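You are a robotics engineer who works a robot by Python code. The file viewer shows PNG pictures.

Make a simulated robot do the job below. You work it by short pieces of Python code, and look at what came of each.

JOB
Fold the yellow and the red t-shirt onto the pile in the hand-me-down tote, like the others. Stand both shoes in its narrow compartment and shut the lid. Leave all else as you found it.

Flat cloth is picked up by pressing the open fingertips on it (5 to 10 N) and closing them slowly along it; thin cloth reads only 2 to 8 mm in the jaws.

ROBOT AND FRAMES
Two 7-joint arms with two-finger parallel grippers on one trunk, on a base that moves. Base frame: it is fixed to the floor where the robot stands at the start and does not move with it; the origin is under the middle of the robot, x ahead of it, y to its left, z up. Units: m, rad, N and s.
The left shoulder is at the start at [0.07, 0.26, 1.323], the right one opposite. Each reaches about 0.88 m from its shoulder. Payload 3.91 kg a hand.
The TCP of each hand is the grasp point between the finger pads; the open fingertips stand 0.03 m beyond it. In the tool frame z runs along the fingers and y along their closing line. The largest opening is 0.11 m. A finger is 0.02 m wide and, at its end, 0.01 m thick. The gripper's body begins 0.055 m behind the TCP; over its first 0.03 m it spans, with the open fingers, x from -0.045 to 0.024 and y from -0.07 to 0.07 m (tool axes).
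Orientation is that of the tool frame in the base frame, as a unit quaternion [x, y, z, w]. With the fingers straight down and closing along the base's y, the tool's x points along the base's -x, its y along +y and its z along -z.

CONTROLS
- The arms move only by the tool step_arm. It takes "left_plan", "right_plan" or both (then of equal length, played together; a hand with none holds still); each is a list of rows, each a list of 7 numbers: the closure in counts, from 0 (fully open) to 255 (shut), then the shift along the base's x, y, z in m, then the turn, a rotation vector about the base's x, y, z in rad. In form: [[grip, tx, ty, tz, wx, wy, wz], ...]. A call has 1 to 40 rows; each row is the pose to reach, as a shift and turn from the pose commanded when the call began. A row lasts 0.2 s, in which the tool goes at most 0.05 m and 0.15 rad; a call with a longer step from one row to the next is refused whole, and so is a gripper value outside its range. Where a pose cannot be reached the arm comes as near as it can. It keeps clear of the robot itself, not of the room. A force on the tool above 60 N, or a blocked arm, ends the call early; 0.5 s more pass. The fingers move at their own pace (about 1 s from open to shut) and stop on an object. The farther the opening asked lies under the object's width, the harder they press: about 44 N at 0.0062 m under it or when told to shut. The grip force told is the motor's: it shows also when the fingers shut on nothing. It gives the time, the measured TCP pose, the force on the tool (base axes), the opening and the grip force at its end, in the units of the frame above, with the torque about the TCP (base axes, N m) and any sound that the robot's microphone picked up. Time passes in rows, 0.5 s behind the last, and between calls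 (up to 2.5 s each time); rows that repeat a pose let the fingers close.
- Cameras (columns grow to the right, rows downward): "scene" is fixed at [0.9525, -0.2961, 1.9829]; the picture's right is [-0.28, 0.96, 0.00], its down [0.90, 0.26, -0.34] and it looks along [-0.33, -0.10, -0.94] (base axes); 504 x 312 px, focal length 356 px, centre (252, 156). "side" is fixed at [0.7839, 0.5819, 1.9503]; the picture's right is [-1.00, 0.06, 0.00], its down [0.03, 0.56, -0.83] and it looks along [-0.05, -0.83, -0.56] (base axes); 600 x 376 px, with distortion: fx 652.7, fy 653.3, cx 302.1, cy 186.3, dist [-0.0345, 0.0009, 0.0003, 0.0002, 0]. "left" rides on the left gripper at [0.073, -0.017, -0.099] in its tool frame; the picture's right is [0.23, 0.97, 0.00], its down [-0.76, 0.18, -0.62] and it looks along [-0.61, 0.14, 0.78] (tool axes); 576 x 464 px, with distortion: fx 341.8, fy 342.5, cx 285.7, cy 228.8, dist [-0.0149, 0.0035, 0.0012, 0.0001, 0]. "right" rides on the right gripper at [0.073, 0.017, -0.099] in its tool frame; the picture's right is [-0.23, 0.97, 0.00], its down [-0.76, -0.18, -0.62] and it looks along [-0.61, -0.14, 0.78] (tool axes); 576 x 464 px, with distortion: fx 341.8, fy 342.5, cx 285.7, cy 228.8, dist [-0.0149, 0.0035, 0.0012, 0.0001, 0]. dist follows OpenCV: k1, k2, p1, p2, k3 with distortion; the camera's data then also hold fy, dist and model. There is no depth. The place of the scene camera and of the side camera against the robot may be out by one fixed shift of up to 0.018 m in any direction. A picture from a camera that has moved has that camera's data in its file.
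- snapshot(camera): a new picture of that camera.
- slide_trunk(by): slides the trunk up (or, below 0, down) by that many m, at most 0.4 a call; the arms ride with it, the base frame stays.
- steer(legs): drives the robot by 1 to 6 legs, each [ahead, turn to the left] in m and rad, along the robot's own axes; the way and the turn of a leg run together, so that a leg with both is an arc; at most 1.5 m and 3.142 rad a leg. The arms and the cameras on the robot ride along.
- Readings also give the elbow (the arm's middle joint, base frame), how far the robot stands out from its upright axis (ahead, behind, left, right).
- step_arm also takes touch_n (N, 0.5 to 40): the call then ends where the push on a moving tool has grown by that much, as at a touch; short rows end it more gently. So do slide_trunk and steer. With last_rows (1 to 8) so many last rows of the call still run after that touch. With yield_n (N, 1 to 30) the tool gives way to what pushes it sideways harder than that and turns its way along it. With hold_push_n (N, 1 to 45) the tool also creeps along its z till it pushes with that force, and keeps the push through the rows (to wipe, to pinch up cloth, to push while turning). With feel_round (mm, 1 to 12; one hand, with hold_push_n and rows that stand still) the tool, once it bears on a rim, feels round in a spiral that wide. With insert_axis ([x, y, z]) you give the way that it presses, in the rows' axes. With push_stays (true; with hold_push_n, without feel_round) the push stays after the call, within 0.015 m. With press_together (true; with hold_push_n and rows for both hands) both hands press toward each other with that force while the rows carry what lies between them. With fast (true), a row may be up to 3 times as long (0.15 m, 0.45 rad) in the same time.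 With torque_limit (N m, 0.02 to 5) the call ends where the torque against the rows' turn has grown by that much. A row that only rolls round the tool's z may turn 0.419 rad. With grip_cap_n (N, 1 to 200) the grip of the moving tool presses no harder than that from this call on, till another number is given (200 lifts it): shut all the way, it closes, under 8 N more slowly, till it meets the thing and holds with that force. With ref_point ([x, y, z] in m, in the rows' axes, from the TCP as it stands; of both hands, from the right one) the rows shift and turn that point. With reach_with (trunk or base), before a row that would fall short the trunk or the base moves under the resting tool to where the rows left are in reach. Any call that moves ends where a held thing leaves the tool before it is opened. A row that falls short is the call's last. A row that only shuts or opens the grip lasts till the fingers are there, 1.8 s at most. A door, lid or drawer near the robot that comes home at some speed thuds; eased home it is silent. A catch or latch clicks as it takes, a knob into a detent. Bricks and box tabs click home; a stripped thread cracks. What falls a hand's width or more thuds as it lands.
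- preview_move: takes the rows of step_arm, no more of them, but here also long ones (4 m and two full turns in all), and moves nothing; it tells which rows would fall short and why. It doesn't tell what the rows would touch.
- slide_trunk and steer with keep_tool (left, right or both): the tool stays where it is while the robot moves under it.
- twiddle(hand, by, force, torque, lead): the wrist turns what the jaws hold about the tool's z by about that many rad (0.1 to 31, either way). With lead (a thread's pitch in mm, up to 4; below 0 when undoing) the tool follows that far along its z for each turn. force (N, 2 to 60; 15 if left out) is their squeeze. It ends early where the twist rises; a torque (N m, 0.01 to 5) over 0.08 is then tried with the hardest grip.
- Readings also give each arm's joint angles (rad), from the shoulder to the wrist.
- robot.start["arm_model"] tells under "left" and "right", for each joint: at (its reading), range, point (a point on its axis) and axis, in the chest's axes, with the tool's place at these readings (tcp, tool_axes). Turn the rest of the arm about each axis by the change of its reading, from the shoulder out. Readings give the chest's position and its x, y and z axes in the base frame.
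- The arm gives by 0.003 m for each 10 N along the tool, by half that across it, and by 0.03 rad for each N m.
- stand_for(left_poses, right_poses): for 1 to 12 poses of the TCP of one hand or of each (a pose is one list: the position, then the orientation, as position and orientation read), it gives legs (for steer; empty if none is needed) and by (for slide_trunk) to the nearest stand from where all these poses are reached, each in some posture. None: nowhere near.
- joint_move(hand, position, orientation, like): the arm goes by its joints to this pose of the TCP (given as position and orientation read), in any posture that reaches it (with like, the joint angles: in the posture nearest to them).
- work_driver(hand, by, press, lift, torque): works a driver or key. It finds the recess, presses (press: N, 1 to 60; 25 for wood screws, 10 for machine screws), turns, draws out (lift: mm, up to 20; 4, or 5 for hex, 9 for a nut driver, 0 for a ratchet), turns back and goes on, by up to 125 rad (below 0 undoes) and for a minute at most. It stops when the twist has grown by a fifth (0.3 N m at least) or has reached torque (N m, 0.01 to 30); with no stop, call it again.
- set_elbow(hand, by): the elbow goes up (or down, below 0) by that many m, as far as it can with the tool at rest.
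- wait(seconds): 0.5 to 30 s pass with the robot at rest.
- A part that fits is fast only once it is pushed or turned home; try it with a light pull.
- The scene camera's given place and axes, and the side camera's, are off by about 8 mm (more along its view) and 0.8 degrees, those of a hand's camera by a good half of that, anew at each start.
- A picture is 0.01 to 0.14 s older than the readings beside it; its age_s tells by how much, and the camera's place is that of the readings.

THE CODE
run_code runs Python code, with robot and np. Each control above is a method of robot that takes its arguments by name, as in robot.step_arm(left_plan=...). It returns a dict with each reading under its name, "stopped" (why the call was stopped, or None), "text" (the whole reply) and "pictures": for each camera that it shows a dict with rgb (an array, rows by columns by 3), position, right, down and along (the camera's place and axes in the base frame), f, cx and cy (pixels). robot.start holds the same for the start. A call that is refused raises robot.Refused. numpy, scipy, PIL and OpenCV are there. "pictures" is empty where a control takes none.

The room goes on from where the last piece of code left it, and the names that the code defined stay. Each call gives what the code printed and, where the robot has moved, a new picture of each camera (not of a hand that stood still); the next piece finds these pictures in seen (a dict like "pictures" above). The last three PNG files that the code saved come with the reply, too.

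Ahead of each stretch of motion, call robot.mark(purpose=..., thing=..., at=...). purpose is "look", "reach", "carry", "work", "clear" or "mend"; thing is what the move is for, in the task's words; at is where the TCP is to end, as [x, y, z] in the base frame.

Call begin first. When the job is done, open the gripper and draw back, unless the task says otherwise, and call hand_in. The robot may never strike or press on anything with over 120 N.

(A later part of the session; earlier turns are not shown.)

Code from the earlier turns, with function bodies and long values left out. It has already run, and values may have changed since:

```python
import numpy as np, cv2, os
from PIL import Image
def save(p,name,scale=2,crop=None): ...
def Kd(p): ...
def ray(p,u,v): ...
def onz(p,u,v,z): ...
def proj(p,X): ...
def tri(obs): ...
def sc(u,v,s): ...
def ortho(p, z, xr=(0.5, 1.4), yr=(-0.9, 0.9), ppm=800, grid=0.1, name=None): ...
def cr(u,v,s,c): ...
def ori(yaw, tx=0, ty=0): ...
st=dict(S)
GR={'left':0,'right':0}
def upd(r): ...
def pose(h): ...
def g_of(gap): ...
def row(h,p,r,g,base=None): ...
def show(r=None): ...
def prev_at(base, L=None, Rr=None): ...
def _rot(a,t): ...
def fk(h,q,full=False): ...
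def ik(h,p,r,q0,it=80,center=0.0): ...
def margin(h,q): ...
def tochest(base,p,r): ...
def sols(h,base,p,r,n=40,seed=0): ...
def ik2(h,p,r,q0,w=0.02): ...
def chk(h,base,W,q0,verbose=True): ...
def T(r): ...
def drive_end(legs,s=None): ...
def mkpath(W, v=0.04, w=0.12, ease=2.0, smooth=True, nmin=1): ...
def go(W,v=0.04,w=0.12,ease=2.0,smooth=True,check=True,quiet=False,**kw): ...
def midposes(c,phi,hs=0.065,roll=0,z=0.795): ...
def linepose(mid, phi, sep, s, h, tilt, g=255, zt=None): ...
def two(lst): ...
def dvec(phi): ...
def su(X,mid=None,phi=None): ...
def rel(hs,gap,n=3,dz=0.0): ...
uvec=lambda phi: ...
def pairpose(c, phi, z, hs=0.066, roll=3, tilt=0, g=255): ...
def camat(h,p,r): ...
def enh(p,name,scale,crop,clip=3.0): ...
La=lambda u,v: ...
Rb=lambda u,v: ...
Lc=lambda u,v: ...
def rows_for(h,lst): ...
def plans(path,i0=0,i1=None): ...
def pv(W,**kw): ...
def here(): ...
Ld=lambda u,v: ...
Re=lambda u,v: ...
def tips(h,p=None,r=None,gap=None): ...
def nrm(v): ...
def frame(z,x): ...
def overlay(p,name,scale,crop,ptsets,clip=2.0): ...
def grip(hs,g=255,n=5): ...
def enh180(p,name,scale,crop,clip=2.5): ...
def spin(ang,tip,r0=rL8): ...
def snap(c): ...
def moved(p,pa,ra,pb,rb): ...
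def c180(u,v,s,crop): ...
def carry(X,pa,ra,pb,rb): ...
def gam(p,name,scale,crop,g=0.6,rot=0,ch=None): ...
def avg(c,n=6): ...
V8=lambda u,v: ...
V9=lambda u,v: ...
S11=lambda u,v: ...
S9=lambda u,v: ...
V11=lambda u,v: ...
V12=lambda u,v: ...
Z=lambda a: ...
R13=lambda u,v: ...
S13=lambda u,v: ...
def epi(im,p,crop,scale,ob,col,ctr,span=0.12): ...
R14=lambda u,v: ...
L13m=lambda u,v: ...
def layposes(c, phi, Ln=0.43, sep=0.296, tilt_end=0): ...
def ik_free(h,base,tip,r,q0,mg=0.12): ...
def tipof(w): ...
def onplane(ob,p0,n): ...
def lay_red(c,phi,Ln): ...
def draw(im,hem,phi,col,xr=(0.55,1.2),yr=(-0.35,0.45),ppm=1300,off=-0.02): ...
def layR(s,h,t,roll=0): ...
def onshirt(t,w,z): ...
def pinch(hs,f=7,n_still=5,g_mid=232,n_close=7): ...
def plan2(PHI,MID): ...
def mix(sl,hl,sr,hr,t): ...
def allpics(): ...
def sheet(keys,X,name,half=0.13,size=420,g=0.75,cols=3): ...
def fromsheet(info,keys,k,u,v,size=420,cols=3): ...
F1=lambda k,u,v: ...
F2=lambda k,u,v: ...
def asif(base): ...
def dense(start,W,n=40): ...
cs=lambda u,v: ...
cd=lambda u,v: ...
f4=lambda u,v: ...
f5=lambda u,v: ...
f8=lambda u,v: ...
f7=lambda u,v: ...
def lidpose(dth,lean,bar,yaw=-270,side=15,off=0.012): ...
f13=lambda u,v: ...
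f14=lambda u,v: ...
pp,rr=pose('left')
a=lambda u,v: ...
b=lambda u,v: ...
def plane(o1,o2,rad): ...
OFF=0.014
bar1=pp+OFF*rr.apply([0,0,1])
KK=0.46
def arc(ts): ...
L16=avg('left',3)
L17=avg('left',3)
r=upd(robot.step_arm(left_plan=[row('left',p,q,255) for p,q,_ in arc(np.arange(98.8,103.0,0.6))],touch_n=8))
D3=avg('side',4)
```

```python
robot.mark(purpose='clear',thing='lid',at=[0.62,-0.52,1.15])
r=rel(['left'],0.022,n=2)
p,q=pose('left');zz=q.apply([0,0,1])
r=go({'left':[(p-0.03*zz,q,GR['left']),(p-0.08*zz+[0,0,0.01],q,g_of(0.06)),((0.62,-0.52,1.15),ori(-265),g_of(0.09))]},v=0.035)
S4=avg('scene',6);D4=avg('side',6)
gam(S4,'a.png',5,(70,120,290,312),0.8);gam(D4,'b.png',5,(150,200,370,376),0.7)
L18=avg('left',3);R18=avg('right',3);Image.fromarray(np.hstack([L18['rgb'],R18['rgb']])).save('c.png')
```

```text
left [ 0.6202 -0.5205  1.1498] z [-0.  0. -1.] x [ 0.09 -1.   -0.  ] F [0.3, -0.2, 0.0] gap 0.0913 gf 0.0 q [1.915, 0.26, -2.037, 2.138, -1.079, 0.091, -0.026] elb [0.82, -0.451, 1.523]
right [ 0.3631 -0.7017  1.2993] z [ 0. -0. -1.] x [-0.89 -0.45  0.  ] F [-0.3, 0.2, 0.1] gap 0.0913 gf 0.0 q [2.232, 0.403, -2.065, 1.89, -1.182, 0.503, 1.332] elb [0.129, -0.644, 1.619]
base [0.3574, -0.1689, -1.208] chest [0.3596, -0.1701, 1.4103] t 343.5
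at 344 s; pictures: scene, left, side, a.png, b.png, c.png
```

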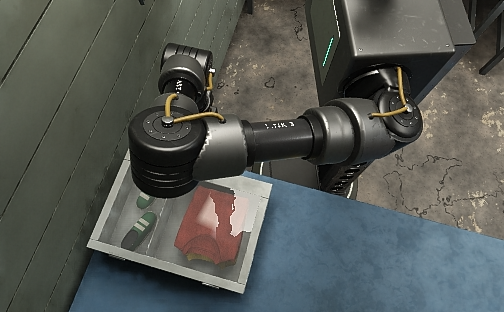

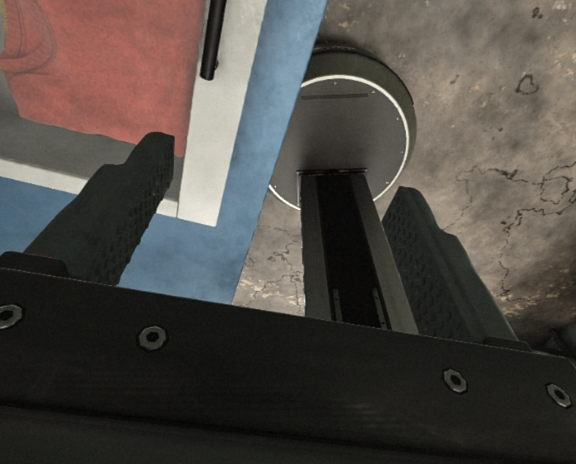

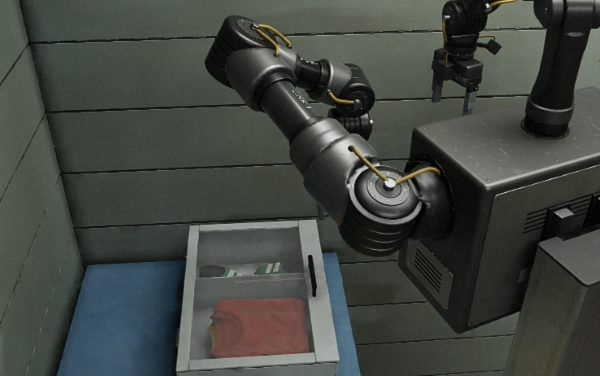

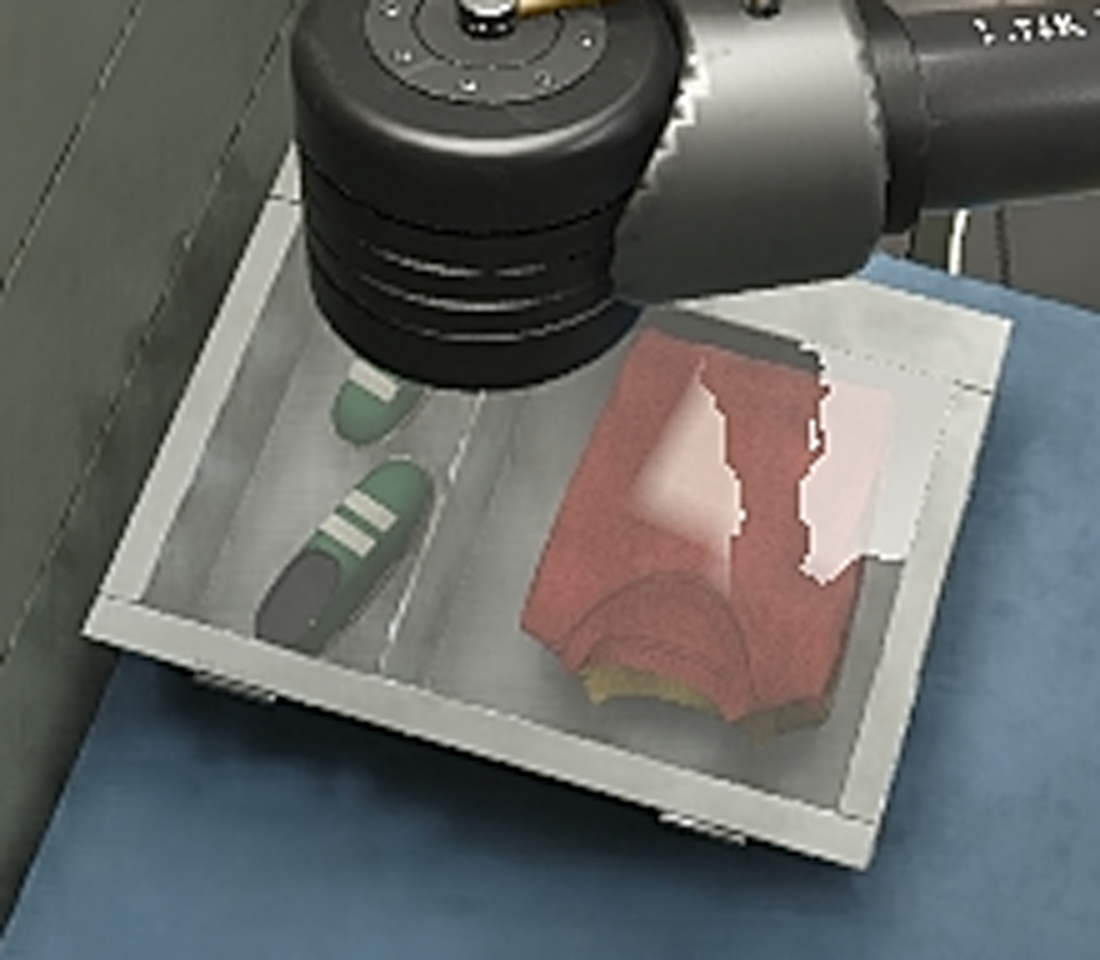

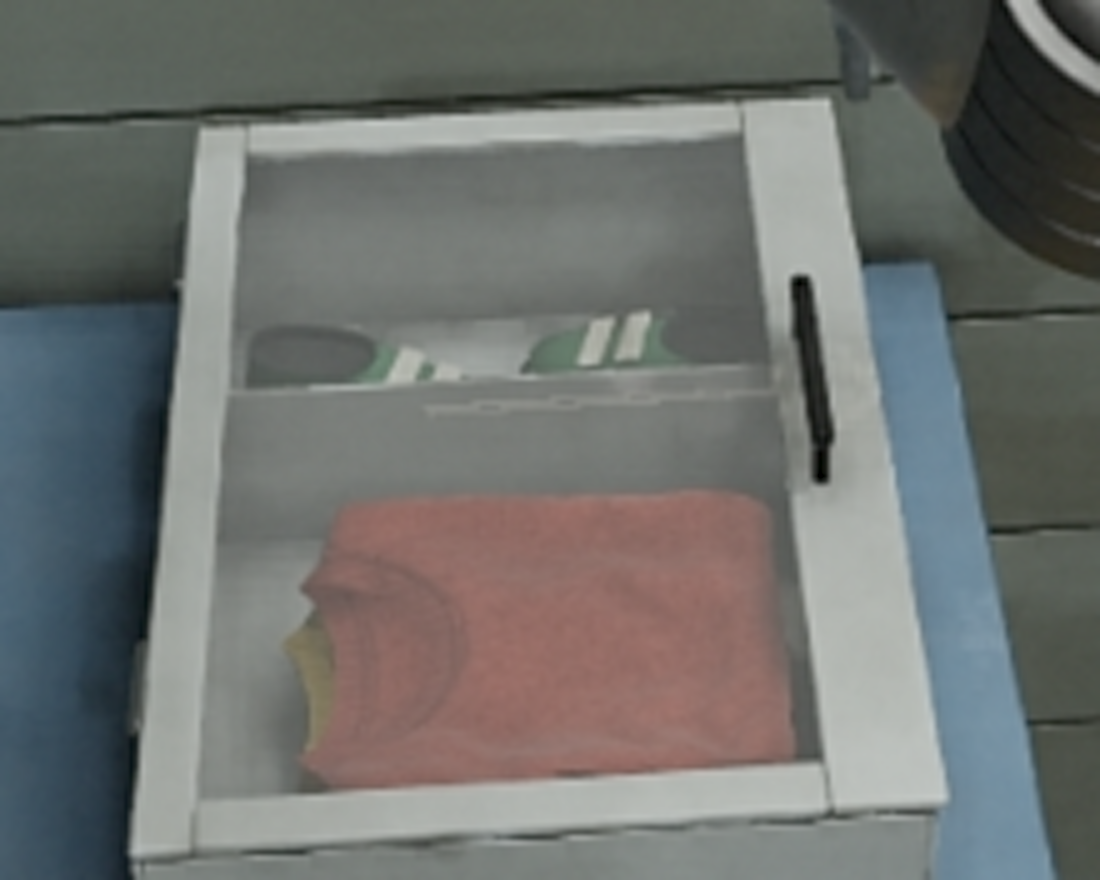

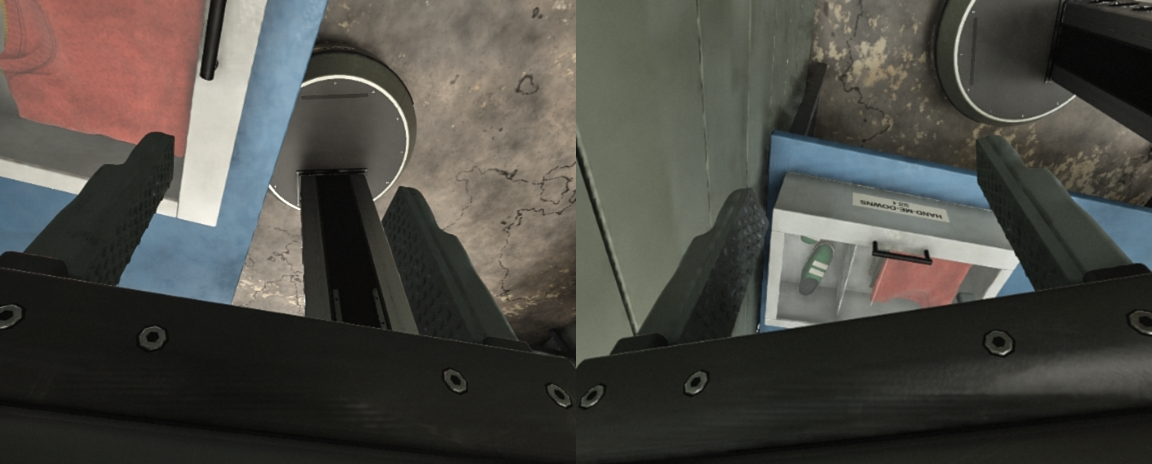

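Request:
hand_in()

```text
Handed in.
```

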